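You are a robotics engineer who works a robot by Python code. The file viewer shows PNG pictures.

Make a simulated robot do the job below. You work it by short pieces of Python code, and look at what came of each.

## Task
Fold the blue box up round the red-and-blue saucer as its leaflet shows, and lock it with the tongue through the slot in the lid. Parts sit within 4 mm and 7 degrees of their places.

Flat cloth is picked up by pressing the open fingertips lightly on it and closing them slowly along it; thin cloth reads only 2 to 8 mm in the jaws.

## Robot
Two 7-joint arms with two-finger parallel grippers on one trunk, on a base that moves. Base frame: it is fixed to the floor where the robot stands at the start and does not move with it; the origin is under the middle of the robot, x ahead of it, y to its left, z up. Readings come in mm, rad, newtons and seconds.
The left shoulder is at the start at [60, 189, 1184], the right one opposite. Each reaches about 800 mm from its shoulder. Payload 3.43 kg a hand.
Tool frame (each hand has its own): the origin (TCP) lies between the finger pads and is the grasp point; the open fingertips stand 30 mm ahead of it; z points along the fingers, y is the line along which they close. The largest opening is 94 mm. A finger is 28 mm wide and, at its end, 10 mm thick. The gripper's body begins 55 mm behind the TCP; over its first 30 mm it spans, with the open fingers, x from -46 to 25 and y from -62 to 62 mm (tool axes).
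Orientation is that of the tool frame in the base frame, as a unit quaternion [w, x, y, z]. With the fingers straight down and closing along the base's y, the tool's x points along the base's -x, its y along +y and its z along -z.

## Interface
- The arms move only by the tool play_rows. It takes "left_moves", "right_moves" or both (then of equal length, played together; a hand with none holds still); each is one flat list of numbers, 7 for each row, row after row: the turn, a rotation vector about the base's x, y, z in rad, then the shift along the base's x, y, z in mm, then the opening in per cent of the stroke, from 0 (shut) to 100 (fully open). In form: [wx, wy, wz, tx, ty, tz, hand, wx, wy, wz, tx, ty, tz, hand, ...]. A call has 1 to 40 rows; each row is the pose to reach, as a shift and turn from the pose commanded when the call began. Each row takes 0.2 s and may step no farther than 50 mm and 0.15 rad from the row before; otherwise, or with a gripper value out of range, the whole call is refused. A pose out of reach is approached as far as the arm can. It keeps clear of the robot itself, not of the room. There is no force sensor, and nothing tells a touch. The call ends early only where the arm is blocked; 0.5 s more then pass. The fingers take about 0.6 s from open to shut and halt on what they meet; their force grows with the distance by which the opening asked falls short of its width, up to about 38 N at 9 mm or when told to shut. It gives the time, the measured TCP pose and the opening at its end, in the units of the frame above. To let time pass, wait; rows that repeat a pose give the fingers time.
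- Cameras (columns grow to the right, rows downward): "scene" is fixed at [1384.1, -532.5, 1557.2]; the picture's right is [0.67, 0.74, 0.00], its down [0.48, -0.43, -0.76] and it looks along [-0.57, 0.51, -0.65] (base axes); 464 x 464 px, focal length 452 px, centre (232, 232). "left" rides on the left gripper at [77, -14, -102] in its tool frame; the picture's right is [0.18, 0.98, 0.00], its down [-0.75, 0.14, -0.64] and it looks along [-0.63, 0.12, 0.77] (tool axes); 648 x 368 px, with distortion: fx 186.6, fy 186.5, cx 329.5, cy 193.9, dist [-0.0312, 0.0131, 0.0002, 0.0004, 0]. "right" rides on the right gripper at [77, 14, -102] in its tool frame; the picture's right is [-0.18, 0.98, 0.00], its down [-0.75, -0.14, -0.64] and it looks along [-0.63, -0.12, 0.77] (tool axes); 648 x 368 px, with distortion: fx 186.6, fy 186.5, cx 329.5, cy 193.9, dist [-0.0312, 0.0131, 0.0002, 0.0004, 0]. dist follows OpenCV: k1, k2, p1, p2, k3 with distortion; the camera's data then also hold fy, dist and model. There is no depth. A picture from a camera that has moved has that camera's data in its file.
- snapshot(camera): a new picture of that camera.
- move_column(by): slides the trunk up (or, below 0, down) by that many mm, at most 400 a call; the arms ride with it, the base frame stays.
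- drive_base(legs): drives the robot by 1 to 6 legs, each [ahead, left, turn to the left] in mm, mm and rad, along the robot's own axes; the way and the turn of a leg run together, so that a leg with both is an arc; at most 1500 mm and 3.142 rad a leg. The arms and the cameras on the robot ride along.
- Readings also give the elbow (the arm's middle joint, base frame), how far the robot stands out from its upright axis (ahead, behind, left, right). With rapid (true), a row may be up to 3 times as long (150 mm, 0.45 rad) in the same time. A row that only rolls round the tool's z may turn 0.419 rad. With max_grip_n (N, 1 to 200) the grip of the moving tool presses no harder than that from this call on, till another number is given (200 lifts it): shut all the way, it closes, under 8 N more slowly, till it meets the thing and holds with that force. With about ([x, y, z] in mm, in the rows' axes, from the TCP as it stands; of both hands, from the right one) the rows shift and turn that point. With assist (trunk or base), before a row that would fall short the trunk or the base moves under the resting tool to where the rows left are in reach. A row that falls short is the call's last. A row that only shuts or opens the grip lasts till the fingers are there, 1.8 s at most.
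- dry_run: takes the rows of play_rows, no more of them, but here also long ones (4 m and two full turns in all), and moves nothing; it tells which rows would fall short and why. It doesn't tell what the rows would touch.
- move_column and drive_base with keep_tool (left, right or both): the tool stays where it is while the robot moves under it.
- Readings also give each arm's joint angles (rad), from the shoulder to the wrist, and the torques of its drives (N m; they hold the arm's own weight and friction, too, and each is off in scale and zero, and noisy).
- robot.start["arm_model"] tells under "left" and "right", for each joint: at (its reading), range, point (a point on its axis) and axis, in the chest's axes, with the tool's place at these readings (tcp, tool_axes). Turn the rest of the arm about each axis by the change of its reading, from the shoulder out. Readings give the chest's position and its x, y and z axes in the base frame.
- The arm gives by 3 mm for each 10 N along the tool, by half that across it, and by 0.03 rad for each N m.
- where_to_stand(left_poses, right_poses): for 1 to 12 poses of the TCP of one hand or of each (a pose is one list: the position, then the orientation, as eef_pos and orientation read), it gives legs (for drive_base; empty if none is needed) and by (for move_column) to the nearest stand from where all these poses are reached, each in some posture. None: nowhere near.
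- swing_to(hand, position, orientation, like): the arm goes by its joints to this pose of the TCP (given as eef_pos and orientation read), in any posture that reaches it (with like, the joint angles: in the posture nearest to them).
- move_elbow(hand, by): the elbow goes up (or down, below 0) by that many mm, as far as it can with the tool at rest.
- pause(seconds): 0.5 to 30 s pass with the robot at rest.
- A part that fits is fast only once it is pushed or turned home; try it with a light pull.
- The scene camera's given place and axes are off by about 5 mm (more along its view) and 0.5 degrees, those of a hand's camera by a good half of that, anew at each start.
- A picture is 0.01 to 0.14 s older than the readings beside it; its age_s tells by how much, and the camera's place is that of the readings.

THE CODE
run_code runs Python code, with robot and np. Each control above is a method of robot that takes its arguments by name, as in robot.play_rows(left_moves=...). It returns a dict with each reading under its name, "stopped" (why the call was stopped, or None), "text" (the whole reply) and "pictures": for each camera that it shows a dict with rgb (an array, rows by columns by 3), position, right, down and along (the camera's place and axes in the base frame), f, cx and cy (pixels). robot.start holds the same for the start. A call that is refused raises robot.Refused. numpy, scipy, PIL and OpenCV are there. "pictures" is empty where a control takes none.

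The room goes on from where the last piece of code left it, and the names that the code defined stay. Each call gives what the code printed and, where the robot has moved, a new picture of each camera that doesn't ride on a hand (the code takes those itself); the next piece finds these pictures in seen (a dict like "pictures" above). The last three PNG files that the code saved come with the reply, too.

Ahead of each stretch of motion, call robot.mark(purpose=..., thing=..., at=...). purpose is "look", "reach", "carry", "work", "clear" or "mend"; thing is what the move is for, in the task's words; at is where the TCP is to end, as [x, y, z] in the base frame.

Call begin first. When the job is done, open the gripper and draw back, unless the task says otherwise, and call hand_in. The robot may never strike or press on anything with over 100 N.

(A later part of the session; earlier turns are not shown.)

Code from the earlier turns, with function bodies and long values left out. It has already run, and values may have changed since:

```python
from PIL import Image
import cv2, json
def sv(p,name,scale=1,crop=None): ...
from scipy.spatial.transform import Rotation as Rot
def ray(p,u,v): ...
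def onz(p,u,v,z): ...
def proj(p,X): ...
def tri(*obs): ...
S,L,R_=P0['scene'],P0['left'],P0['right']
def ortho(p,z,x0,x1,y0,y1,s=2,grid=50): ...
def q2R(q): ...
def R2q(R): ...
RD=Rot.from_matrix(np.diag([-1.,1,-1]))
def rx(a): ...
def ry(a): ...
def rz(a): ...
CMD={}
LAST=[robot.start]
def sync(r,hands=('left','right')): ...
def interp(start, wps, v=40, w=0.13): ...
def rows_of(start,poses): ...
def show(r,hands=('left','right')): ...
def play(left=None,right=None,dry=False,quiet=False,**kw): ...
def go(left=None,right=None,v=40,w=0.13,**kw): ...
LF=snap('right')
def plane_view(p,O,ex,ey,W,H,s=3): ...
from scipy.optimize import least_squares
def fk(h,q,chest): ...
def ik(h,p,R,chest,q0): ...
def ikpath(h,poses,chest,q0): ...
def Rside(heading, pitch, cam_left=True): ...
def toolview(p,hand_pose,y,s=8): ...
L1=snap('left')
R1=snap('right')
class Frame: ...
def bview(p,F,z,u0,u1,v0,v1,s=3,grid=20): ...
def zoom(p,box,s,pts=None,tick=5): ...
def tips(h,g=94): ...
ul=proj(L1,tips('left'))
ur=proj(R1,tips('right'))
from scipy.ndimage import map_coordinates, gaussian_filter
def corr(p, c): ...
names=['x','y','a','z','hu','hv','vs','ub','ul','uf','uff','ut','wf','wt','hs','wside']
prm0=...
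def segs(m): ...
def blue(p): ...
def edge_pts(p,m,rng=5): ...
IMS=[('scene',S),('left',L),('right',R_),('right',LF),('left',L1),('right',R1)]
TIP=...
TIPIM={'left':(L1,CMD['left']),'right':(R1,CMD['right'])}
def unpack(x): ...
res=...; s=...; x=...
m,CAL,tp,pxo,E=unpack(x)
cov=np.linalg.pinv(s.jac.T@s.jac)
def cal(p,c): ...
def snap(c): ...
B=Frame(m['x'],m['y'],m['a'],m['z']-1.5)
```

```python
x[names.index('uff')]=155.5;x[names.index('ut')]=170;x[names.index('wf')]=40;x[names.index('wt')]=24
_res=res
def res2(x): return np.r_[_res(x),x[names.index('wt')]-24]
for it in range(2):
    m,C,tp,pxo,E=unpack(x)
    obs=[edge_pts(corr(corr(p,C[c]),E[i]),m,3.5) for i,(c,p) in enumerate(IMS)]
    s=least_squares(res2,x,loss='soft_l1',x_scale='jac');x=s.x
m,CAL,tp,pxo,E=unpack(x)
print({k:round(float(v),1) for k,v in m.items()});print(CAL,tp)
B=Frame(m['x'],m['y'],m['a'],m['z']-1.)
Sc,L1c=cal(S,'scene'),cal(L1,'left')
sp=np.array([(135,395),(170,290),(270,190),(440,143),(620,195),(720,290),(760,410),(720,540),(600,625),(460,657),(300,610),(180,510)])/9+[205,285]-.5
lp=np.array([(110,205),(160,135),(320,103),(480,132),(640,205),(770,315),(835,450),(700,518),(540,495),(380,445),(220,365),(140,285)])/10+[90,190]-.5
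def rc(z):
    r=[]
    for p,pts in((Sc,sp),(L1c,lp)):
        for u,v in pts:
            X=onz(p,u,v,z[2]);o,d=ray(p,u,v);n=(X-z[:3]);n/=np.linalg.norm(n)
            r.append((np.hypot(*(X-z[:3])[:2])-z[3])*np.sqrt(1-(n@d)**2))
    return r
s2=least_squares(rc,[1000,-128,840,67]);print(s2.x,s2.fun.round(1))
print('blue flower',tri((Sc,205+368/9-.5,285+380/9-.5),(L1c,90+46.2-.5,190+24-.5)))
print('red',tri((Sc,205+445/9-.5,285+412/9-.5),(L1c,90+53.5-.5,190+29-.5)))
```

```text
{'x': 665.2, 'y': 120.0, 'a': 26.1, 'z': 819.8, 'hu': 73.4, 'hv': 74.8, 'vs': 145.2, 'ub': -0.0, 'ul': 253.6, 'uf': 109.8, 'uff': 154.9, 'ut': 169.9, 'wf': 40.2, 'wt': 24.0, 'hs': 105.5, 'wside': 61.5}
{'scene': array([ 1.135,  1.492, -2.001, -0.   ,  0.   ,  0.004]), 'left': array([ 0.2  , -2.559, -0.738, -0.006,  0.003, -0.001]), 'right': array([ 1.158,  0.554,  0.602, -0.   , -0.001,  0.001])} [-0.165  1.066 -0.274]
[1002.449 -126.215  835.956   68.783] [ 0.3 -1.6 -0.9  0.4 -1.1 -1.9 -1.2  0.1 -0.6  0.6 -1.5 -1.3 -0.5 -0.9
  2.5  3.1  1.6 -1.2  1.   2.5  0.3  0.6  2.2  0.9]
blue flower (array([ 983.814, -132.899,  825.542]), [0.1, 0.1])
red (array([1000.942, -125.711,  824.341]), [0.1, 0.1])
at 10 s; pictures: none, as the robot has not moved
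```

```python
TZ=818.8
def dirv(h): return rz(h).apply([1,0,0])
Z=np.array([0,0,1.])
def lowtip(T,h,p,g):
    # TCP pose for the lower pad's tip edge at T
    d=dirv(h);pr=np.radians(p);zt=d*np.cos(pr)-Z*np.sin(pr);n=d*np.sin(pr)+Z*np.cos(pr)
    return (np.array(T)-30*zt+n*g/2,Rside(h,p),g)
SC=np.array([1002.4,-126.2,TZ]);HH=-35
CMD['left']=(CMD['left'][0],RD,94.)
w1=lowtip(SC-dirv(HH)*140+Z*70,HH,36,30);w2=lowtip(SC-dirv(HH)*88+Z*18,HH,36,26)
print(w1[0],w2[0])
r=go(left=[w1,w2+(30,)],dry=True)
if 'every row' in r['text']:
    robot.mark(purpose='reach',thing='red-and-blue saucer',at=[float(a) for a in w2[0]])
    r=go(left=[w1,w2+(30,)])
    L2=snap('left')
    th=np.linspace(0,2*np.pi,40)
    ring=np.stack([SC[0]+68*np.cos(th),SC[1]+68*np.sin(th),np.full(40,836.)],1)
    Image.fromarray(zoom(L2,(200,60,460,240),5,proj(L2,ring),0)).save('a.png')
```

```text
[875.06  -37.035 918.569] [916.693 -66.187 864.951]
every row is in reach
left pos [916.9 -65.  867.1] err [0.2 1.2 2.1] rot err [ 0.1 -0.2 -0.2] w 26.3 q [-0.29  1.05  0.4   0.88 -1.19 -0.28 -0.6 ]
t 14.8 stopped None
at 15 s; pictures: scene, a.png
```

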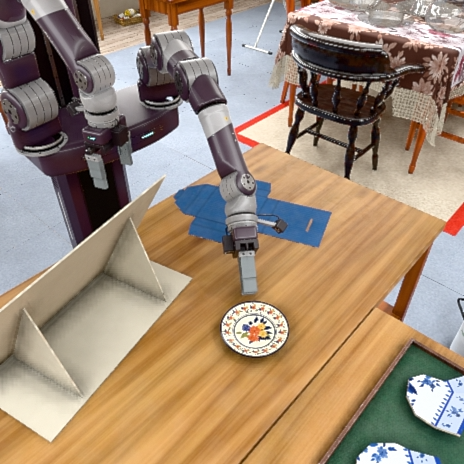

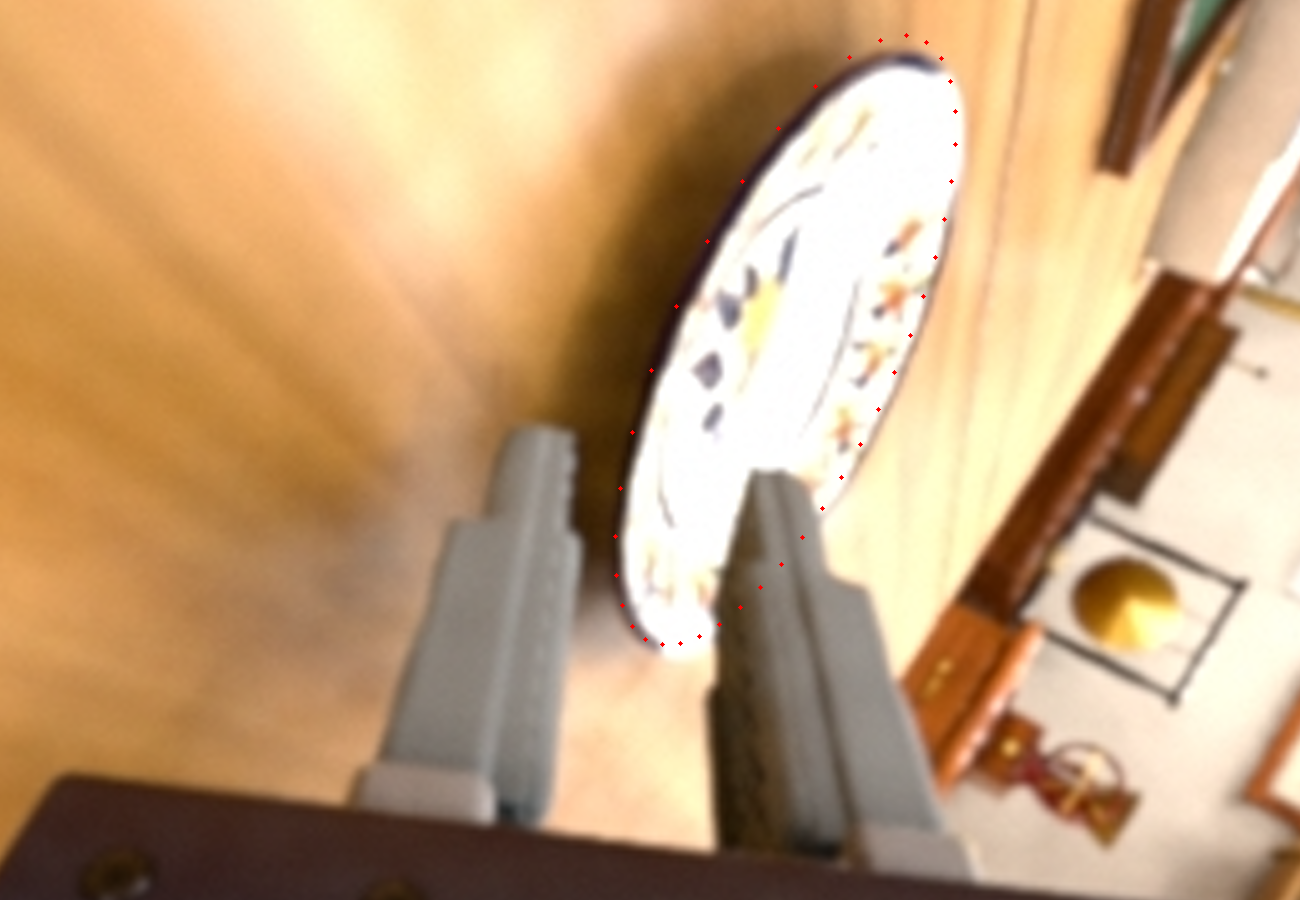

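```python
l2=np.array([(900,52),(850,66),(800,103),(750,165),(700,255),(660,335),(635,420),(620,520),(628,620),(675,660),(965,130),(950,235),(900,380),(850,470)])/5+[200,60]
def torus_fit(views,x0,rt=2.0):
    th=np.linspace(0,2*np.pi,720,endpoint=False)
    def f(z):
        Rr=Rot.from_rotvec([z[4],z[5],0]) if len(z)>4 else Rot.identity()
        C=z[:3]+Rr.apply(np.stack([np.cos(th),np.sin(th),0*th],1)*(z[3]-rt));r=[]
        for p,pts,wt in views:
            cuv=proj(p,C).astype(np.float32)
            for u,v in pts:
                o,d=ray(p,u,v);D=C-o;ds=np.linalg.norm(D-np.outer(D@d,d),axis=1);k=ds.argmin()
                sg=-np.sign(cv2.pointPolygonTest(cuv,(float(u),float(v)),False))
                r.append((sg*ds[k]-rt)*wt)
        return np.array(r)
    s=least_squares(f,x0,diff_step=1e-5,x_scale='jac');return s
s2=torus_fit([(Sc,sp,.6),(L1c,lp,.5),(L2,l2,1)],[1001,-128,836,68]);print(s2.x,s2.fun.round(1))
```

```text
[1001.942 -127.125  836.649   68.05 ] [-0.  -1.1 -0.8  0.1 -0.3 -0.4  0.3  0.9  0.2  0.6 -0.8 -0.8 -0.7 -0.5
  1.   1.3  0.9 -0.2  1.4  0.8 -0.5 -0.5  0.  -0.4 -1.5 -0.5  0.3  0.4
 -0.1  0.4 -0.2 -1.  -0.3  2.4  0.8  0.3  0.  -1.3]
at 15 s; pictures: none, as the robot has not moved
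```

```python
def resync(h,r=None,rot=False):
    r=r or LAST[0]
    CMD[h]=(np.array(r[h+'_eef_pos'],float),q2R(r[h+'_orientation']) if rot else CMD[h][1],CMD[h][2])
resync('left')
SC=np.array([1001.9,-127.1,TZ])
T=SC-dirv(HH)*53+Z*7.8
wa=lowtip(SC-dirv(HH)*75+Z*8.5,HH,36,20);wb=lowtip(T,HH,36,20)
robot.mark(purpose='reach',thing='red-and-blue saucer',at=[float(a) for a in lowtip(T,HH,36,5)[0]])
r=go(left=[wa+(10,),wb+(8,)])
L3=snap('left')
Image.fromarray(zoom(L3,(220,40,440,240),5,None,0)).save('a.png')
```

```text
left pos [940.5 -87.4 854. ] err [-2.9 -1.2  1.7] rot err [0.3 0.2 0.2] w 19.9 q [-0.32  1.35  0.02  0.87 -1.5  -0.23 -0.25]
t 16.2 stopped None
at 16 s; pictures: scene, a.png
```

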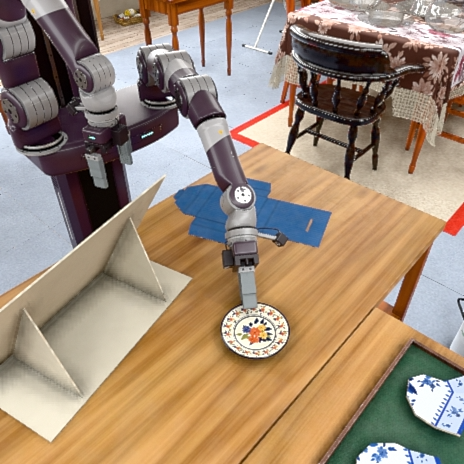

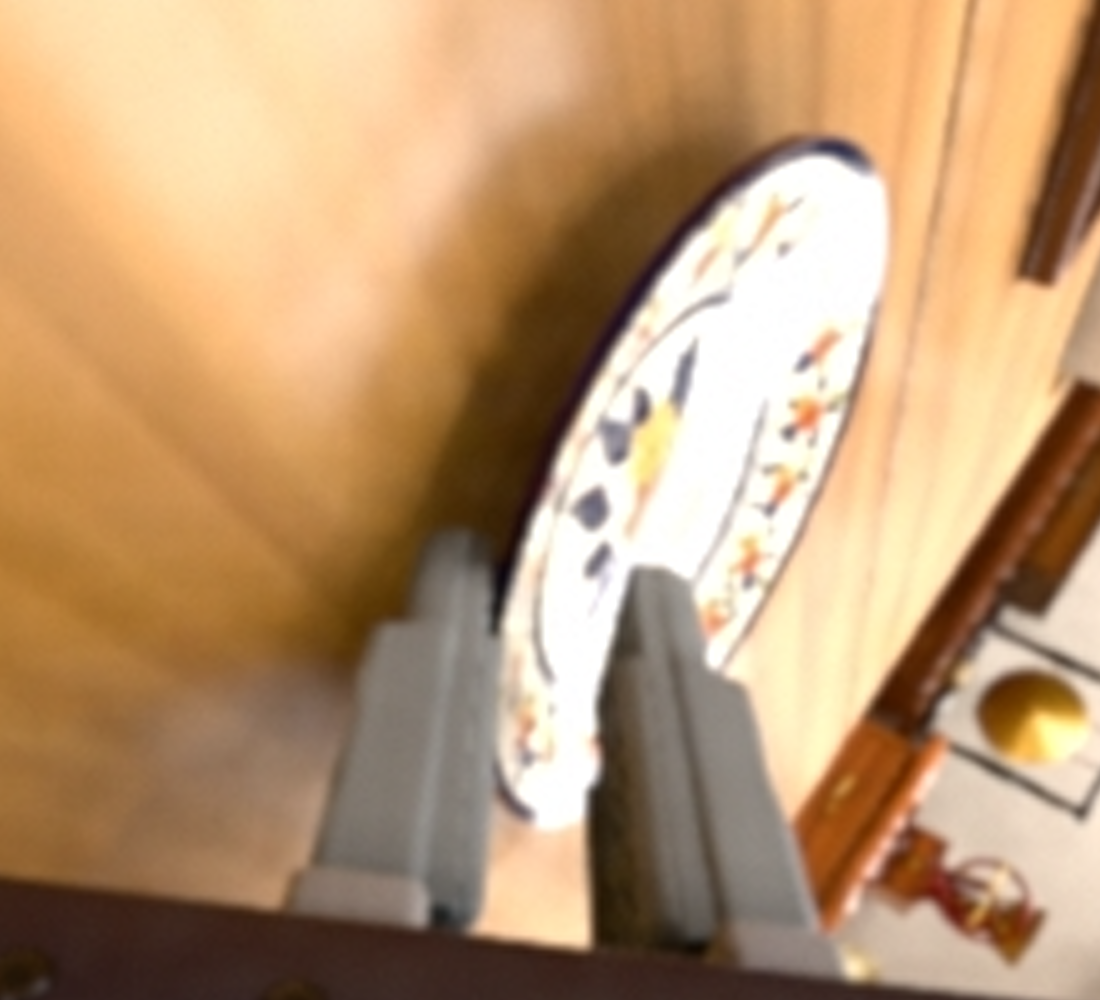

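```python
S3=cal(seen['scene'],'scene')
l3=np.array([(815,135),(760,158),(690,220),(620,325),(560,425),(520,530),(497,700),(505,800),(540,828),(888,230),(875,320),(830,475),(760,620)])/5+[220,40]
s3=torus_fit([(L3,l3,1)],[1004,-129,836.6,68]);print(s3.x,s3.fun.round(1))
def fitfixed(views,x0,Rr=68.0,tilt=False,zfix=None):
    th=np.linspace(0,2*np.pi,720,endpoint=False);rt=2.
    def f(z):
        Q=Rot.from_rotvec([z[3],z[4],0]) if tilt else Rot.identity()
        C=z[:3]+Q.apply(np.stack([np.cos(th),np.sin(th),0*th],1)*(Rr-rt));r=[]
        for p,pts,wt in views:
            cuv=proj(p,C).astype(np.float32)
            for u,v in pts:
                o,d=ray(p,u,v);D=C-o;ds=np.linalg.norm(D-np.outer(D@d,d),axis=1);k=ds.argmin()
                r.append((-np.sign(cv2.pointPolygonTest(cuv,(float(u),float(v)),False))*ds[k]-rt)*wt)
        if zfix is not None: r.append((z[2]-zfix)*3)
        return np.array(r)
    return least_squares(f,np.array(x0,float),x_scale='jac',loss='soft_l1')
s3=fitfixed([(L3,l3,1)],[1004,-129,836.6]);print(s3.x,s3.fun.round(1))
r=LAST[0];P=np.array(r['left_eef_pos']);Rm=q2R(r['left_orientation'])
tipw=P+Rm.apply([0,-10,30]);print(tipw,np.linalg.norm((tipw-s3.x)[:2]))
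print(r['left_joint torques'])
Image.fromarray(np.hstack([zoom(Sc,(210,275,300,370),7,None,0),zoom(S3,(210,275,300,370),7,None,0)])).save('a.png')
```

```text
[ 999.584 -120.532  840.604   64.416] [ 0.2  0.2  0.4 -0.2  0.4  0.1 -1.8 -0.4  0.7 -0.1 -0.9 -0.3  0.2]
[1004.61  -128.829  837.253] [ 0.1  0.2  0.5 -0.2  0.5  0.2 -1.9 -0.3  0.9 -0.2 -0.9 -0.2  0.2]
[955.52  -97.784 828.182] 58.083377367808794
[-0.87, -21.0, -6.5, -4.29, 0.15, 0.05, 0.03]
at 16 s; pictures: a.png
```

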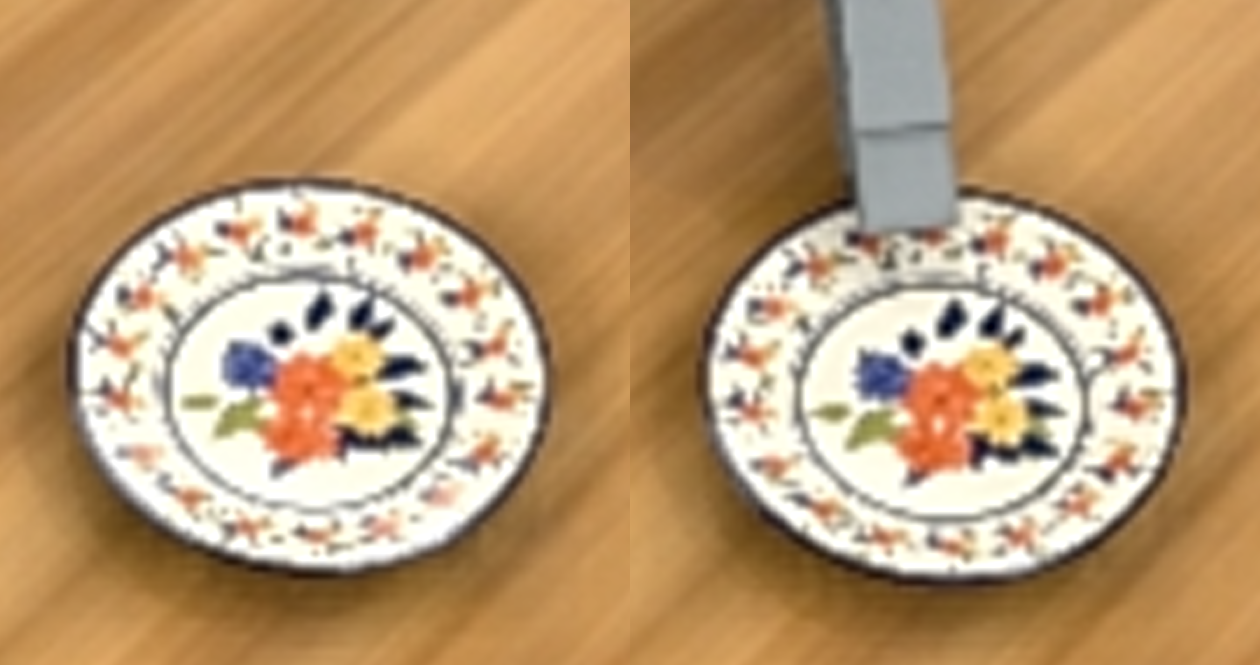

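```python
T2=T+dirv(HH)*2
seq=[]
for gp,g in ((19,16),(15,12),(11,8),(7,0),(5,0),(5,0)):
    p,R,_=lowtip(T2,HH,36,gp);seq.append((p,R,g))
r=play(left=seq)
p=CMD['left'][0]
robot.mark(purpose='carry',thing='red-and-blue saucer',at=[float(a) for a in p+[-5,4,45]])
r=go(left=[(p+[0,0,14],None,0,7),(p+[-5,4,45],None,0,16)])
L4=snap('left')
Image.fromarray(zoom(L4,(220,40,440,240),5,None,0)).save('a.png')
```

```text
left pos [944.5 -88.6 847.6] err [ 3.1 -3.8  1.3] rot err [-0.2 -0.4 -0.2] w 5.0 q [-0.32  1.38  0.03  0.83 -1.48 -0.24 -0.27]
t 17.5 stopped None
left pos [937.2 -83.  891.7] err [ 0.8 -2.2  0.4] rot err [0.1 0.3 0.1] w 2.7 q [-0.31  1.21  0.05  0.98 -1.48 -0.24 -0.27]
t 19.7 stopped None
at 20 s; pictures: scene, a.png
```

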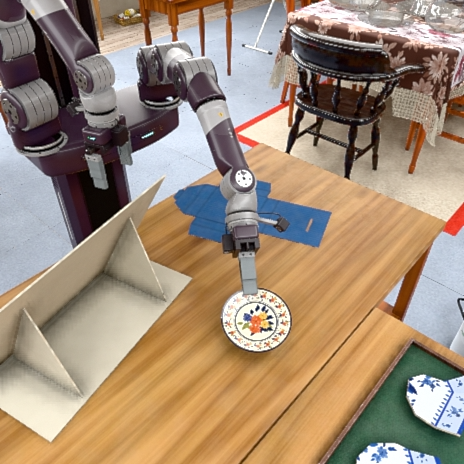

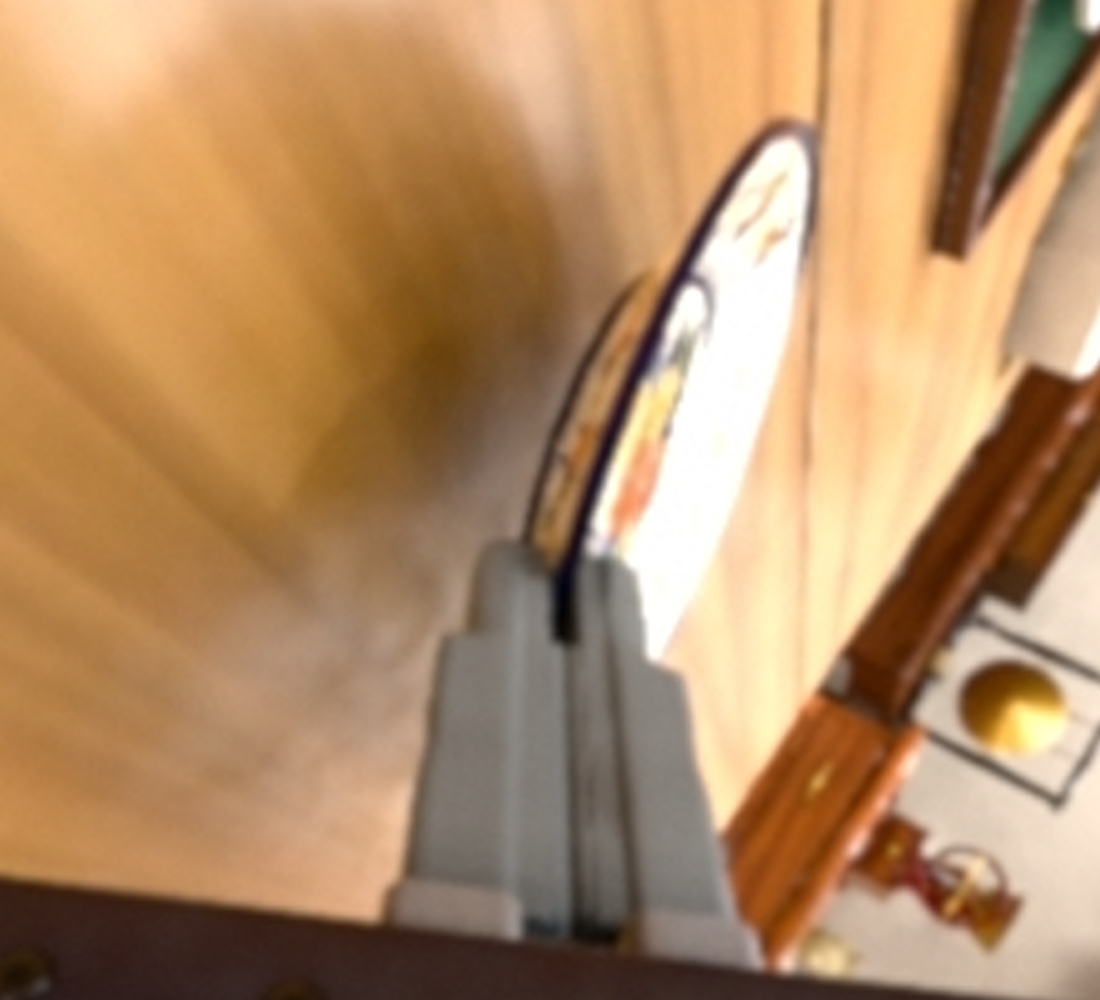

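```python
S4=cal(seen['scene'],'scene')
l4=np.array([(790,118),(748,148),(700,220),(650,320),(605,420),(570,520),(818,160),(808,250),(780,370),(730,510),(680,625)])/5+[220,40]
s4=fitfixed([(L4,l4,1)],[1000,-126,862,.2,.25],tilt=True);print(s4.x,s4.fun.round(1),np.degrees(np.hypot(*s4.x[3:])))
def ringpts(z,R=68,dz=0): 
    th=np.linspace(0,2*np.pi,48);return z[:3]+Rot.from_rotvec([z[3],z[4],0]).apply(np.stack([R*np.cos(th),R*np.sin(th),0*th+dz],1))
Image.fromarray(zoom(S4,(210,275,300,370),10,proj(S4,ringpts(s4.x)),5)).save('a.png')
Image.fromarray(zoom(L4,(280,50,400,200),7,np.vstack([proj(L4,ringpts(s4.x)),proj(L4,ringpts(s4.x,38,-17.8))]),0)).save('b.png')
```

```text
[1005.939 -128.05   864.814    0.12     0.168] [ 0.2 -0.1 -0.2 -0.3  0.1  0.2 -0.2 -0.3  0.3  0.1 -0.1] 11.84837781596108
at 20 s; pictures: a.png, b.png
```

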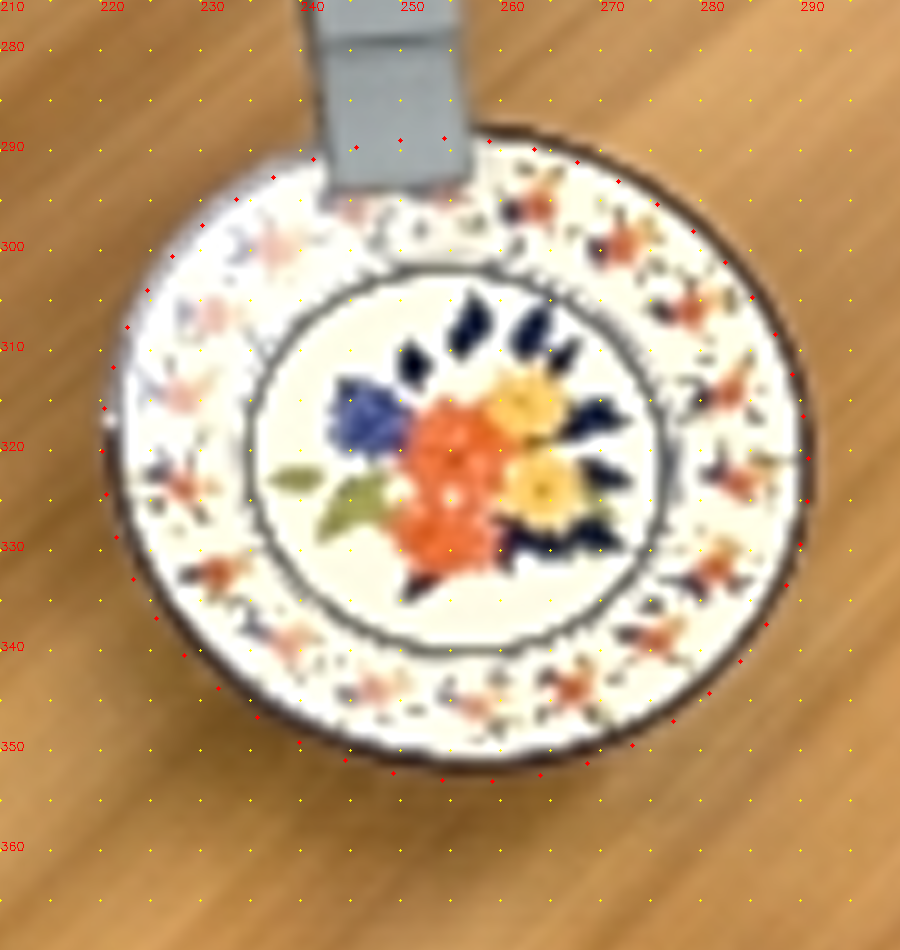

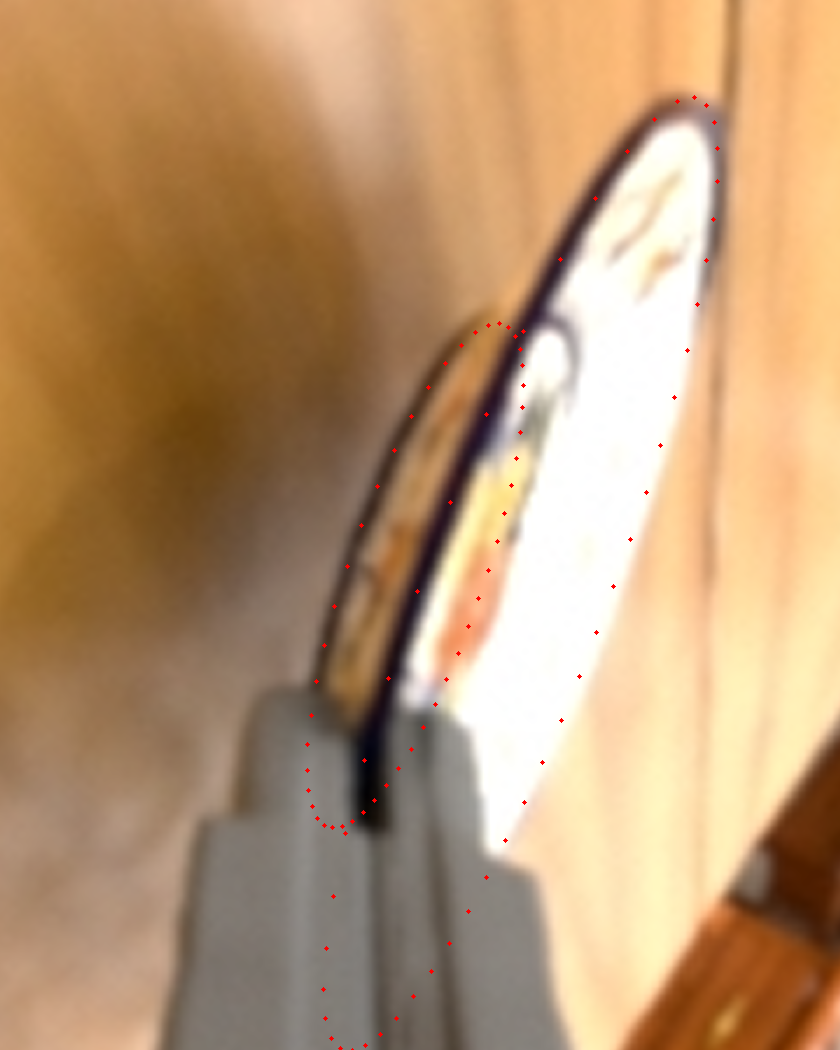

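```python
H2=B.a-90;d2=dirv(H2);l2v=dirv(H2+90)
ctr=B.w(0,0,1)
p_touch=ctr-77.6*d2-2.5*l2v+Z*52.5
R2=Rside(H2,36)
mid=(CMD['left'][0]+p_touch)/2+Z*25
W=[(mid,Rside(-50,36),0,35),(p_touch+Z*9,R2,0,30)]
r=go(left=W,dry=True)
if 'every row' in r['text']:
    robot.mark(purpose='carry',thing='red-and-blue saucer',at=[float(a) for a in p_touch-Z*21-5*d2])
    r=go(left=W)
    L5=snap('left');R5=snap('right');S5=snap('scene')
    Image.fromarray(zoom(L5,(160,20,480,260),4,None,0)).save('a.png')
    Image.fromarray(zoom(R5,(330,100,560,260),5,None,0)[::-1,::-1]).save('b.png')
    Image.fromarray(zoom(S5,(160,150,340,260),6,None,0)).save('c.png')
```

```text
every row is in reach
left pos [629.4 184.7 882.8] err [ 0.6 -3.9  1.5] rot err [ 0.2 -0.1  0.1] w 2.7 q [ 0.51  0.4   0.78  1.75 -1.78 -0.97 -1.31]
t 22.8 stopped None
at 23 s; pictures: scene, a.png, b.png, c.png
```

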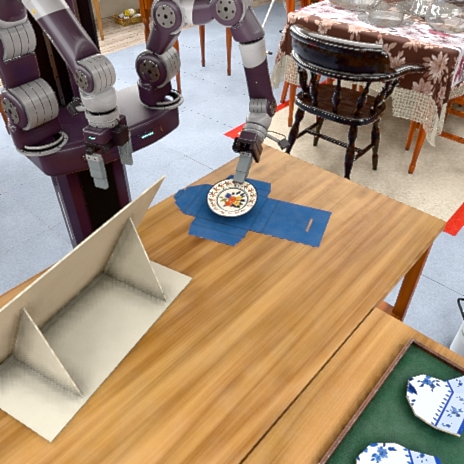

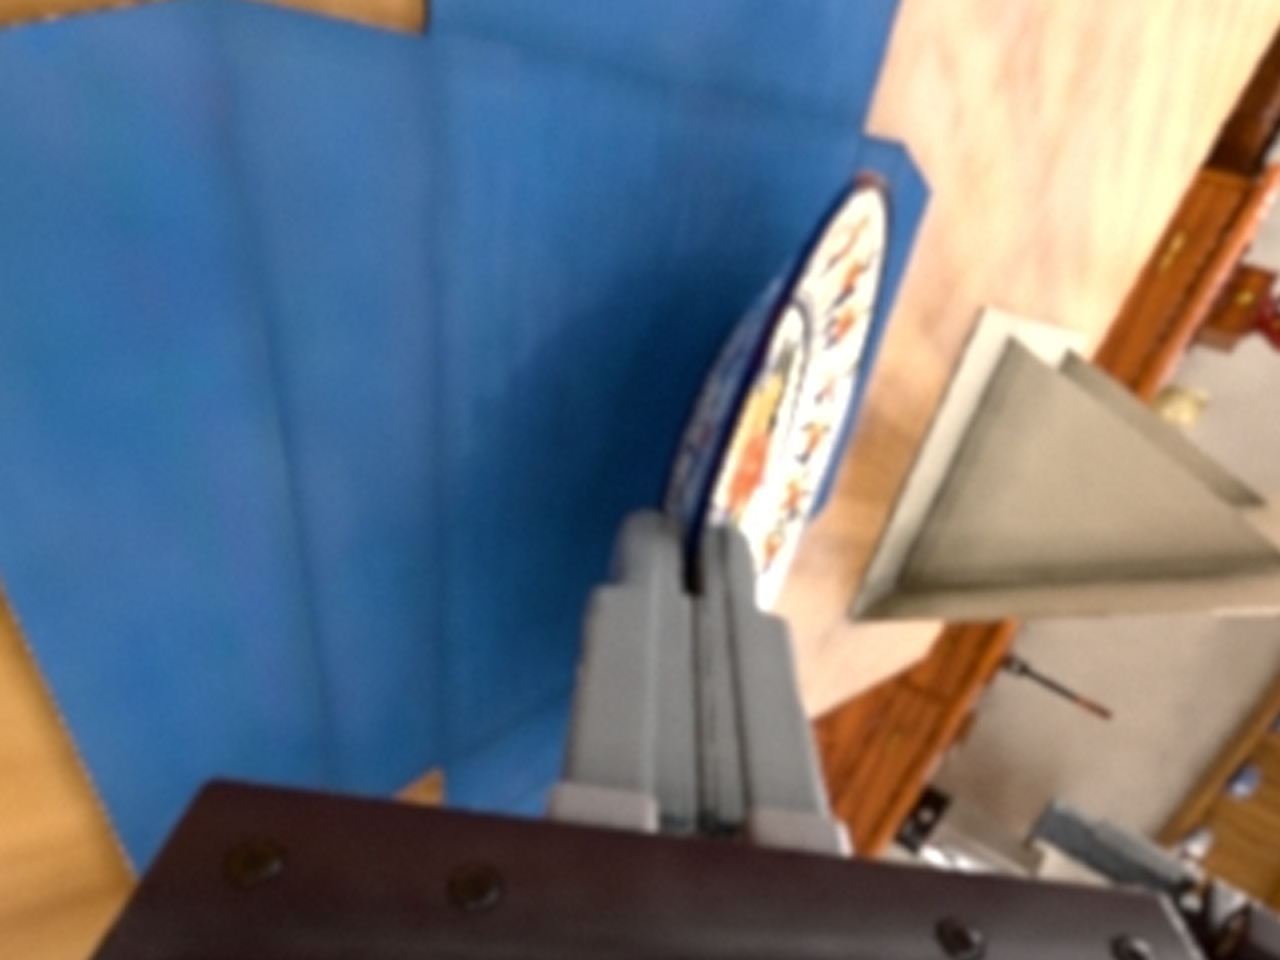

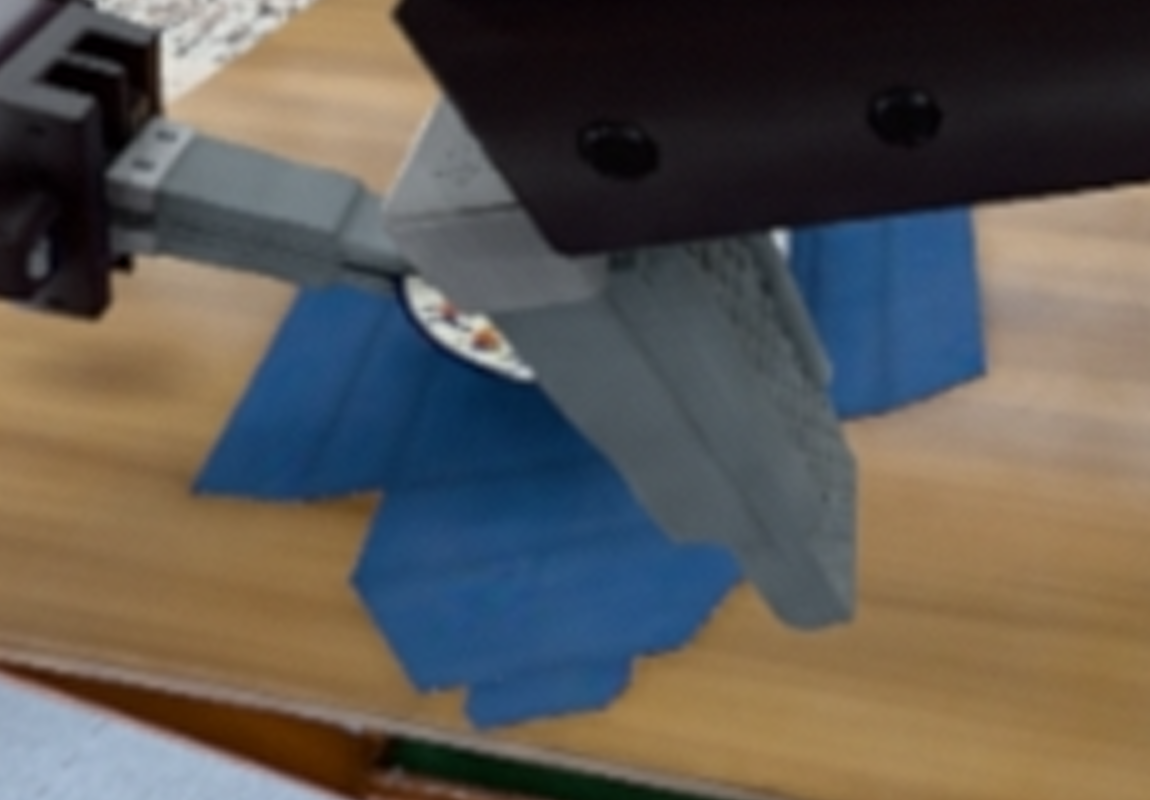

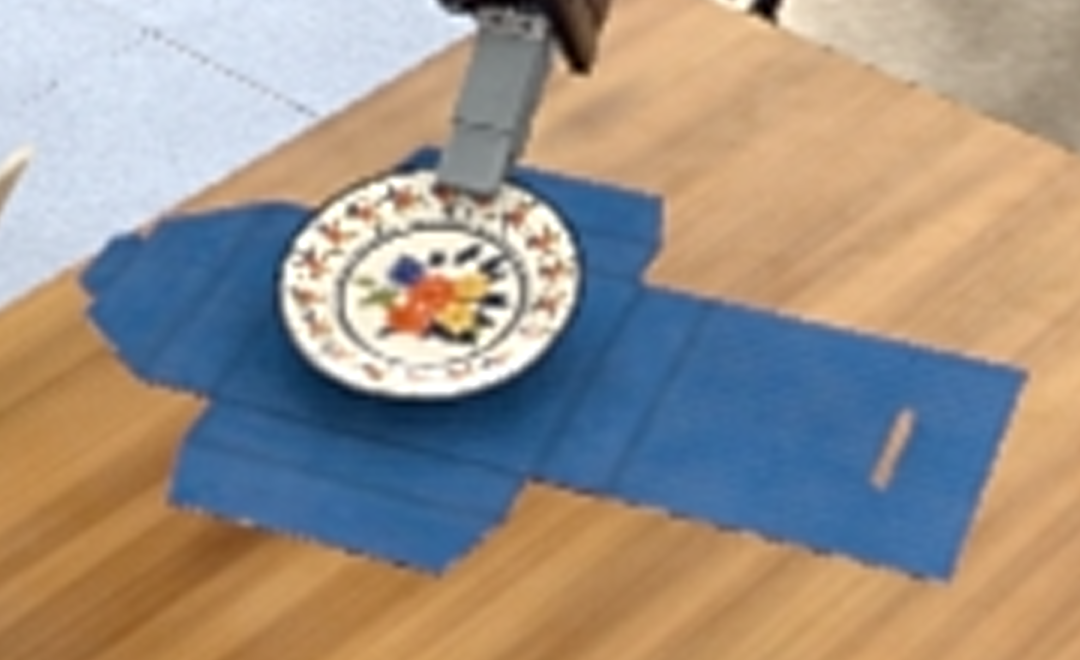

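```python
rawL5=robot.snapshot(camera='left')['pictures']['left']
IMS.append(('left',rawL5));x=np.r_[x,np.zeros(6)]
for it in range(2):
    m,C,tp,pxo,E=unpack(x)
    obs=[edge_pts(corr(corr(p,C[c]),E[i]),m,5 if i==6 else 3.5) for i,(c,p) in enumerate(IMS)]
    s=least_squares(res2,x,loss='soft_l1',x_scale='jac');x=s.x
m,CAL,tp,pxo,E=unpack(x)
print([len(o) for o in obs]);print({k:round(float(v),1) for k,v in m.items()});print(CAL,tp,E[-1])
print(np.sqrt(np.diag(np.linalg.pinv(s.jac.T@s.jac)))[:4])
B=Frame(m['x'],m['y'],m['a'],m['z']-1.)
L5=cal(rawL5,'left');S5=snap('scene')
sp5=np.array([(275,280),(300,212),(380,172),(540,185),(575,230),(583,275),(555,345),(490,390),(410,402),(330,372),(290,330)])/6+[160,150]
l5=(l4.copy())
s5=fitfixed([(L5,l5,1),(S5,sp5,.7)],[665,115,855,.2,.1],tilt=True);print(s5.x,s5.fun.round(1),B.l(s5.x[:3]))
Q=Rot.from_rotvec([*s5.x[3:],0]);print('far foot',B.l(s5.x[:3]+Q.apply(40*d2-17.8*Z)))
Image.fromarray(bview(L5,B,1,-110,100,-150,160,4,10)).save('a.png')
```

```text
[218, 149, 78, 112, 153, 72, 61]
{'x': 665.0, 'y': 119.5, 'a': 26.0, 'z': 821.1, 'hu': 73.4, 'hv': 74.8, 'vs': 145.1, 'ub': -0.0, 'ul': 253.5, 'uf': 109.8, 'uff': 154.8, 'ut': 169.9, 'wf': 40.1, 'wt': 24.0, 'hs': 105.3, 'wside': 61.4}
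{'scene': array([ 0.493,  0.918, -2.419,  0.   ,  0.   ,  0.004]), 'left': array([ 0.181, -1.921, -1.75 , -0.006,  0.002, -0.   ]), 'right': array([ 1.237,  0.874, -0.266, -0.001, -0.001,  0.001])} [-0.152  1.235 -0.786] [-0.129  0.151 -0.156  0.    -0.001  0.   ]
[0.377 0.445 0.095 0.647]
[666.955 116.446 858.733   0.196   0.1  ] [-0.4 -0.4 -0.2 -0.1  0.5  0.6  0.   0.1  0.7  0.1 -0.7  0.3  2.3 -0.
  1.7  0.1 -0.5  0.8  2.   2.  -0.1 -0.8] [ 0.428 -3.643 38.632]
far foot [  0.375 -38.808  12.551]
at 23 s; pictures: a.png
```

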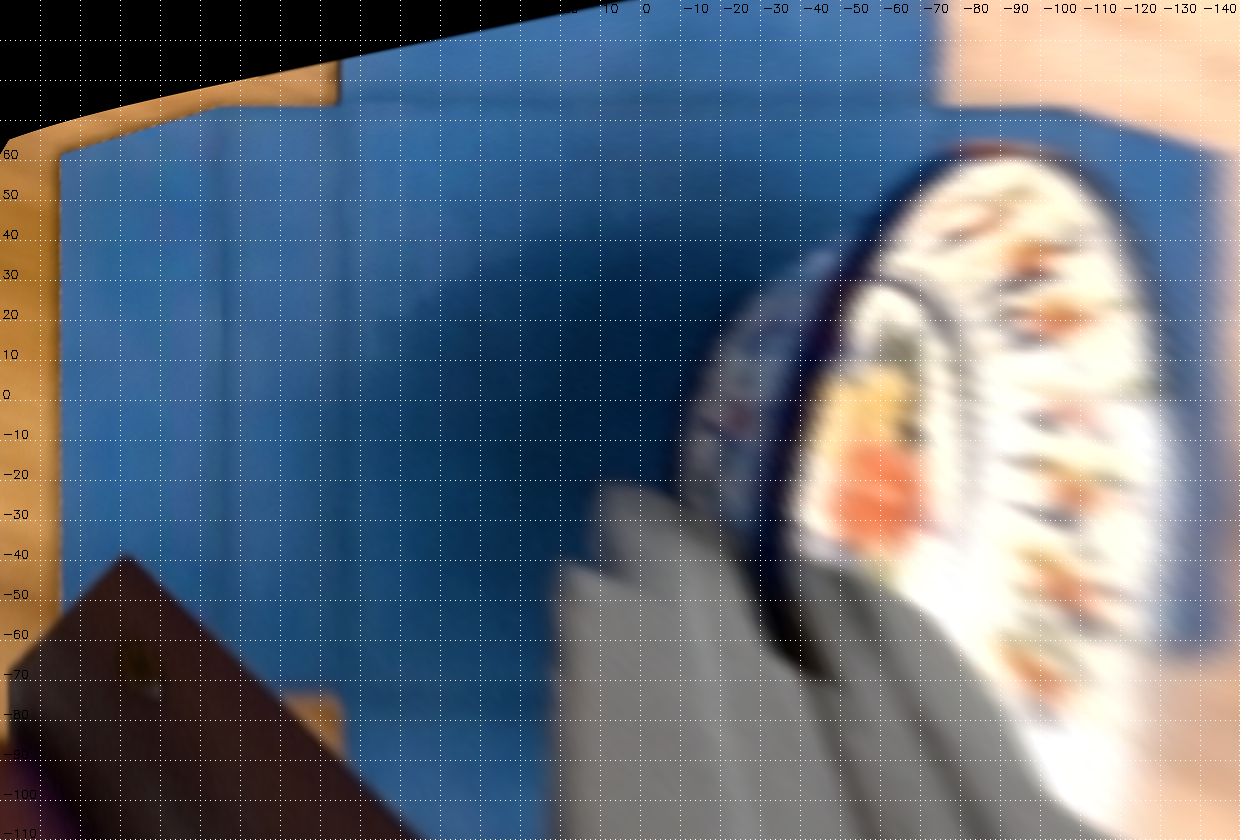

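```python
TZ=820.;B=Frame(m['x'],m['y'],m['a'],TZ)
resync('left')
p=CMD['left'][0];vv=dirv(B.a+90)
r=go(left=[(p+vv*1-Z*11,None,0,6),(p+vv*4.3-Z*22,None,0,6),(p+vv*6.3-Z*32.5,None,0,6)])
print(B.l(r['left_eef_pos']))
L6=snap('left');S6=snap('scene')
Image.fromarray(zoom(L6,(220,40,440,240),5,proj(L6,ringpts(np.r_[B.w(0,0,17.6),0,0])),0)).save('a.png')
Image.fromarray(bview(S6,B,17.6,-100,100,-100,100,5,10)).save('b.png')
```

```text
left pos [624.9 191.1 849.5] err [-1.7  0.7 -0.8] rot err [-1.2 -0.7  0.2] w 4.7 q [ 0.55  0.51  0.82  1.67 -1.76 -0.99 -1.39]
t 24.3 stopped None
[-4.609 81.893 29.5  ]
at 24 s; pictures: scene, a.png, b.png
```

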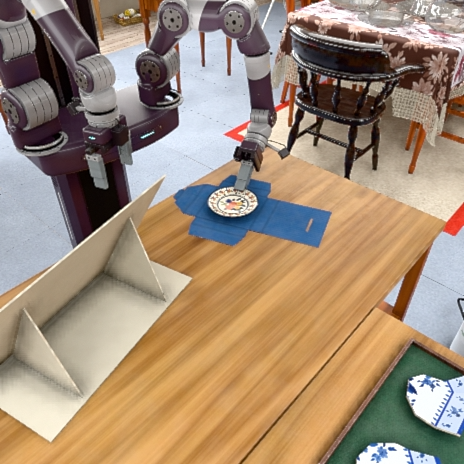

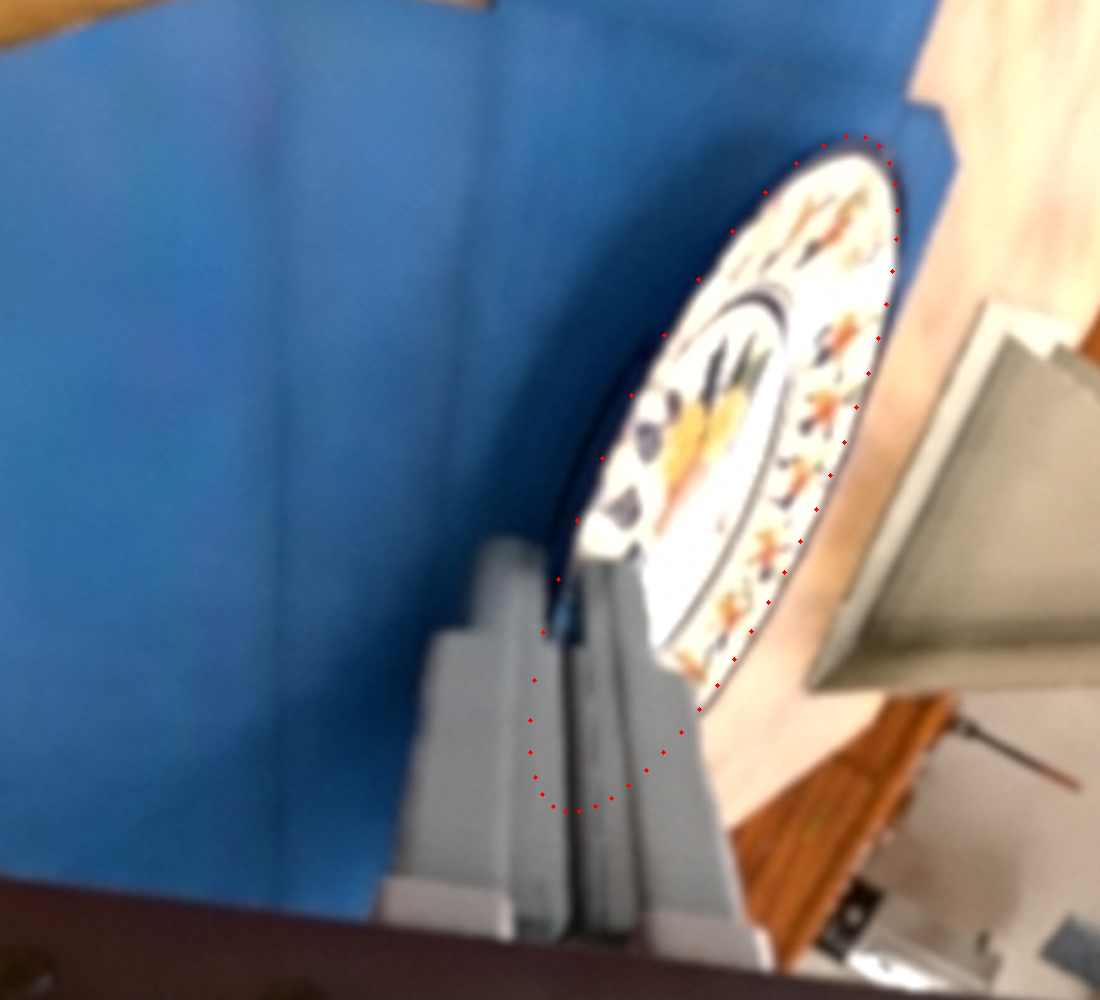

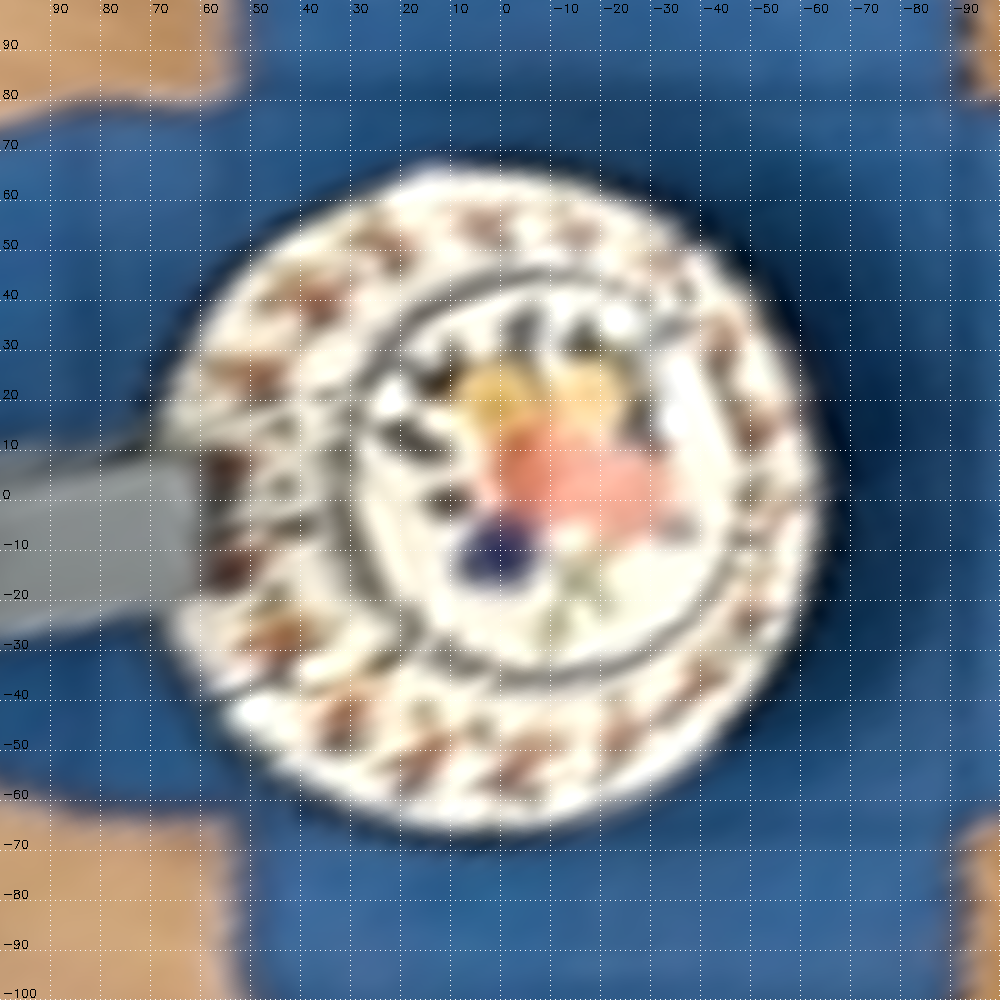

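```python
p=CMD['left'][0];n=d2*np.sin(np.radians(36))+Z*np.cos(np.radians(36))
robot.mark(purpose='clear',thing='red-and-blue saucer',at=[float(a) for a in p+vv*45+Z*75])
seq=[(p+n*0.3,R2,9),(p+n*2.2,R2,13),(p+n*4.6,R2,18),(p+n*6+vv*3,R2,20)]
seq+=interp(seq[-1],[(p+n*6+vv*14+Z*1,None,22,12),(p+n*6+vv*32+Z*8,None,28,20),(p+vv*45+Z*75,None,44,35)])
r=play(left=seq)
def edgepose(s,u,v,z,roll,g,F=None):
    # pose for the tip edge of the outer finger's pad at box coordinates (u, s*v, z)
    F=F or B;R=F.R*rx(-s*roll)*RD
    return (F.w(u,s*v,z)-R.apply([0,s*(g/2+1.0),29.5]),R,g)
CH=(*r['chest position'],0)
tl=edgepose(1,0,152,60,3.5,44)
qn=np.array(r['left_joint angles'])
qt,e=ik('left',tl[0],tl[1],CH,np.array([.2,.1,.4,2.,0,.6,0]));print(qt,e)
for t in np.linspace(0,1,9):
    P,Rr,pts=fk('left',qn+(qt-qn)*t,CH);print(B.l(P+Rr.apply([0,0,30])).round(0),B.l(P+Rr.apply([90,-14,-102])).round(0))
S7=snap('scene')
Image.fromarray(bview(S7,B,17.6,-100,100,-100,100,5,10)).save('b.png')
```

```text
left pos [602.2 233.3 922.9] err [-4.7  2.5 -2.4] rot err [0.1 0.2 0.3] w 43.3 q [ 0.68  0.32  0.7   1.81 -2.   -1.04 -1.21]
t 26.6 stopped None
[0.211 0.248 0.465 1.933 0.127 0.486 0.131] 0.00029507021823008627
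[ -7. 105.  86.] [ 83. 221. 152.]
[ 53. 109.  78.] [102. 244. 149.]
[ 98. 125.  74.] [103. 267. 148.]
[125. 147.  71.] [ 85. 282. 147.]
[132. 168.  67.] [ 53. 283. 146.]
[119. 181.  63.] [ 12. 266. 147.]
[ 89. 181.  58.] [-29. 230. 154.]
[ 48. 164.  56.] [-65. 181. 169.]
[ -0. 129.  61.] [-90. 123. 194.]
at 27 s; pictures: scene, b.png
```

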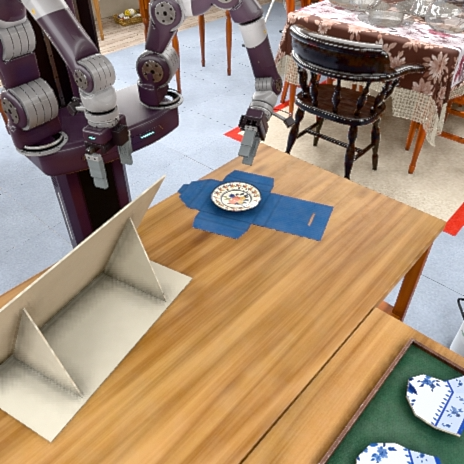

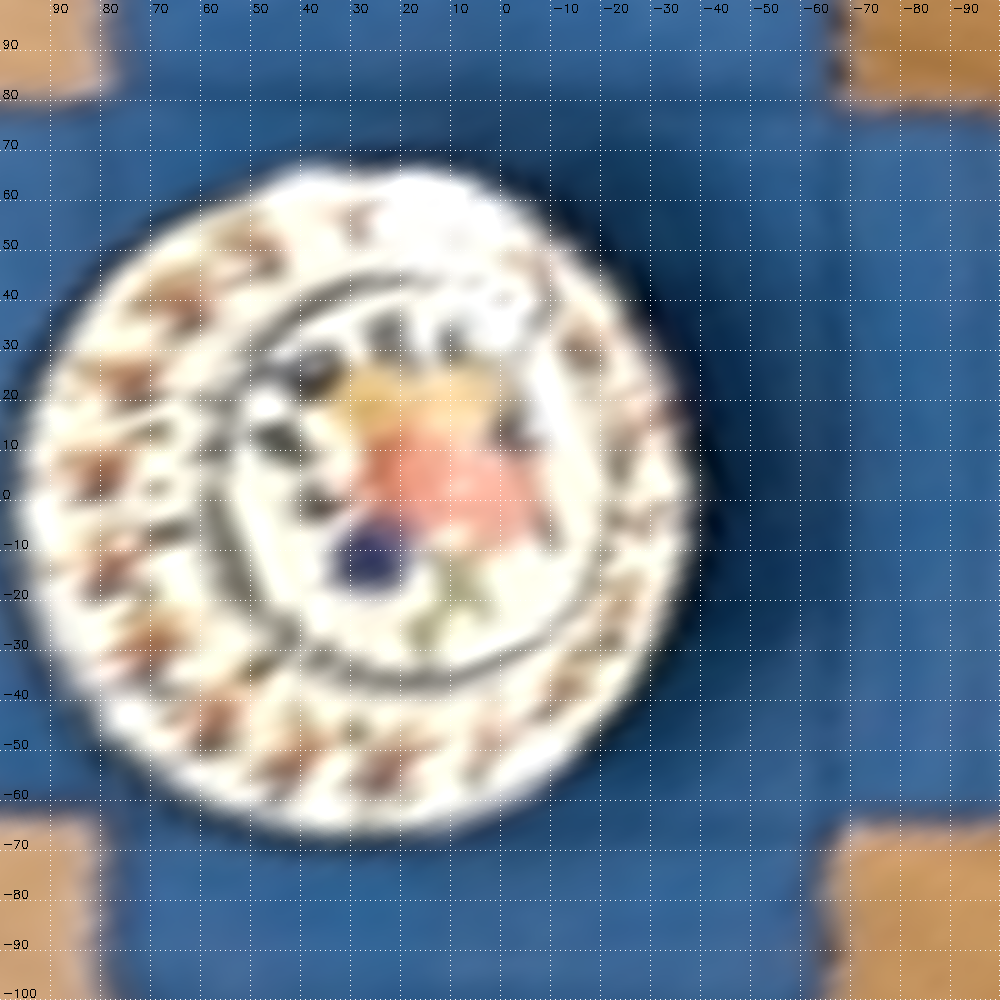

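```python
def fitblank(views,m0,rngs=(6,4,3),freez=False):
    mm=dict(m0)
    for rg in rngs:
        ob=[edge_pts(p,mm,rg) for p,w in views];sg=np.array(segs(mm))
        def f(z):
            F=Frame(z[0],z[1],z[2],z[3]);r=[[(z[3]-m0['z'])*(.3 if freez else 100)]]
            for (q,w),o in zip(views,ob):
                if not o: continue
                k=np.array([a[0] for a in o]);t=np.array([a[1] for a in o]);uv=np.array([a[2] for a in o])
                a=sg[k,0];b=sg[k,1];zz=np.zeros((len(k),1))
                u=proj(q,F.w(np.hstack([a+(b-a)*t[:,None],zz])));u2=proj(q,F.w(np.hstack([a+(b-a)*(t[:,None]+.01),zz])))
                d=u2-u;d/=np.linalg.norm(d,axis=1)[:,None]
                r.append(w*((uv-u)[:,0]*d[:,1]-(uv-u)[:,1]*d[:,0]))
            return np.concatenate(r)
        s=least_squares(f,[mm['x'],mm['y'],mm['a'],mm['z']],loss='soft_l1',f_scale=.5)
        mm['x'],mm['y'],mm['a'],mm['z']=s.x
    print('fit',s.x.round(2),[len(o) for o in ob],np.sqrt(np.mean(s.fun**2)).round(2))
    return mm
m1=dict(m);m1['x']+=27*vv[0];m1['y']+=27*vv[1]
L7=snap('left');R7=snap('right')
m1=fitblank([(S7,1)],m1);m1=fitblank([(S7,1),(L7,1),(R7,1)],m1)
B=Frame(m1['x'],m1['y'],m1['a'],TZ)
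Image.fromarray(bview(S7,B,17.6,-100,100,-100,100,5,10)).save('b.png')
Image.fromarray(zoom(L7,(100,0,520,260),3,proj(L7,ringpts(np.r_[B.w(0,0,17.6),0,0])),0)).save('a.png')
tl=edgepose(1,0,152,60,3.5,44);tr=edgepose(-1,0,152,60,3.5,44)
print(tl[0],tr[0])
```

```text
fit [652.22 143.81  25.5  821.1 ] [212] 0.1
fit [652.7  142.8   25.61 821.1 ] [210, 109, 26] 0.35
[596.138 260.79  910.849] [709.264  24.818 910.849]
at 27 s; pictures: b.png, a.png
```

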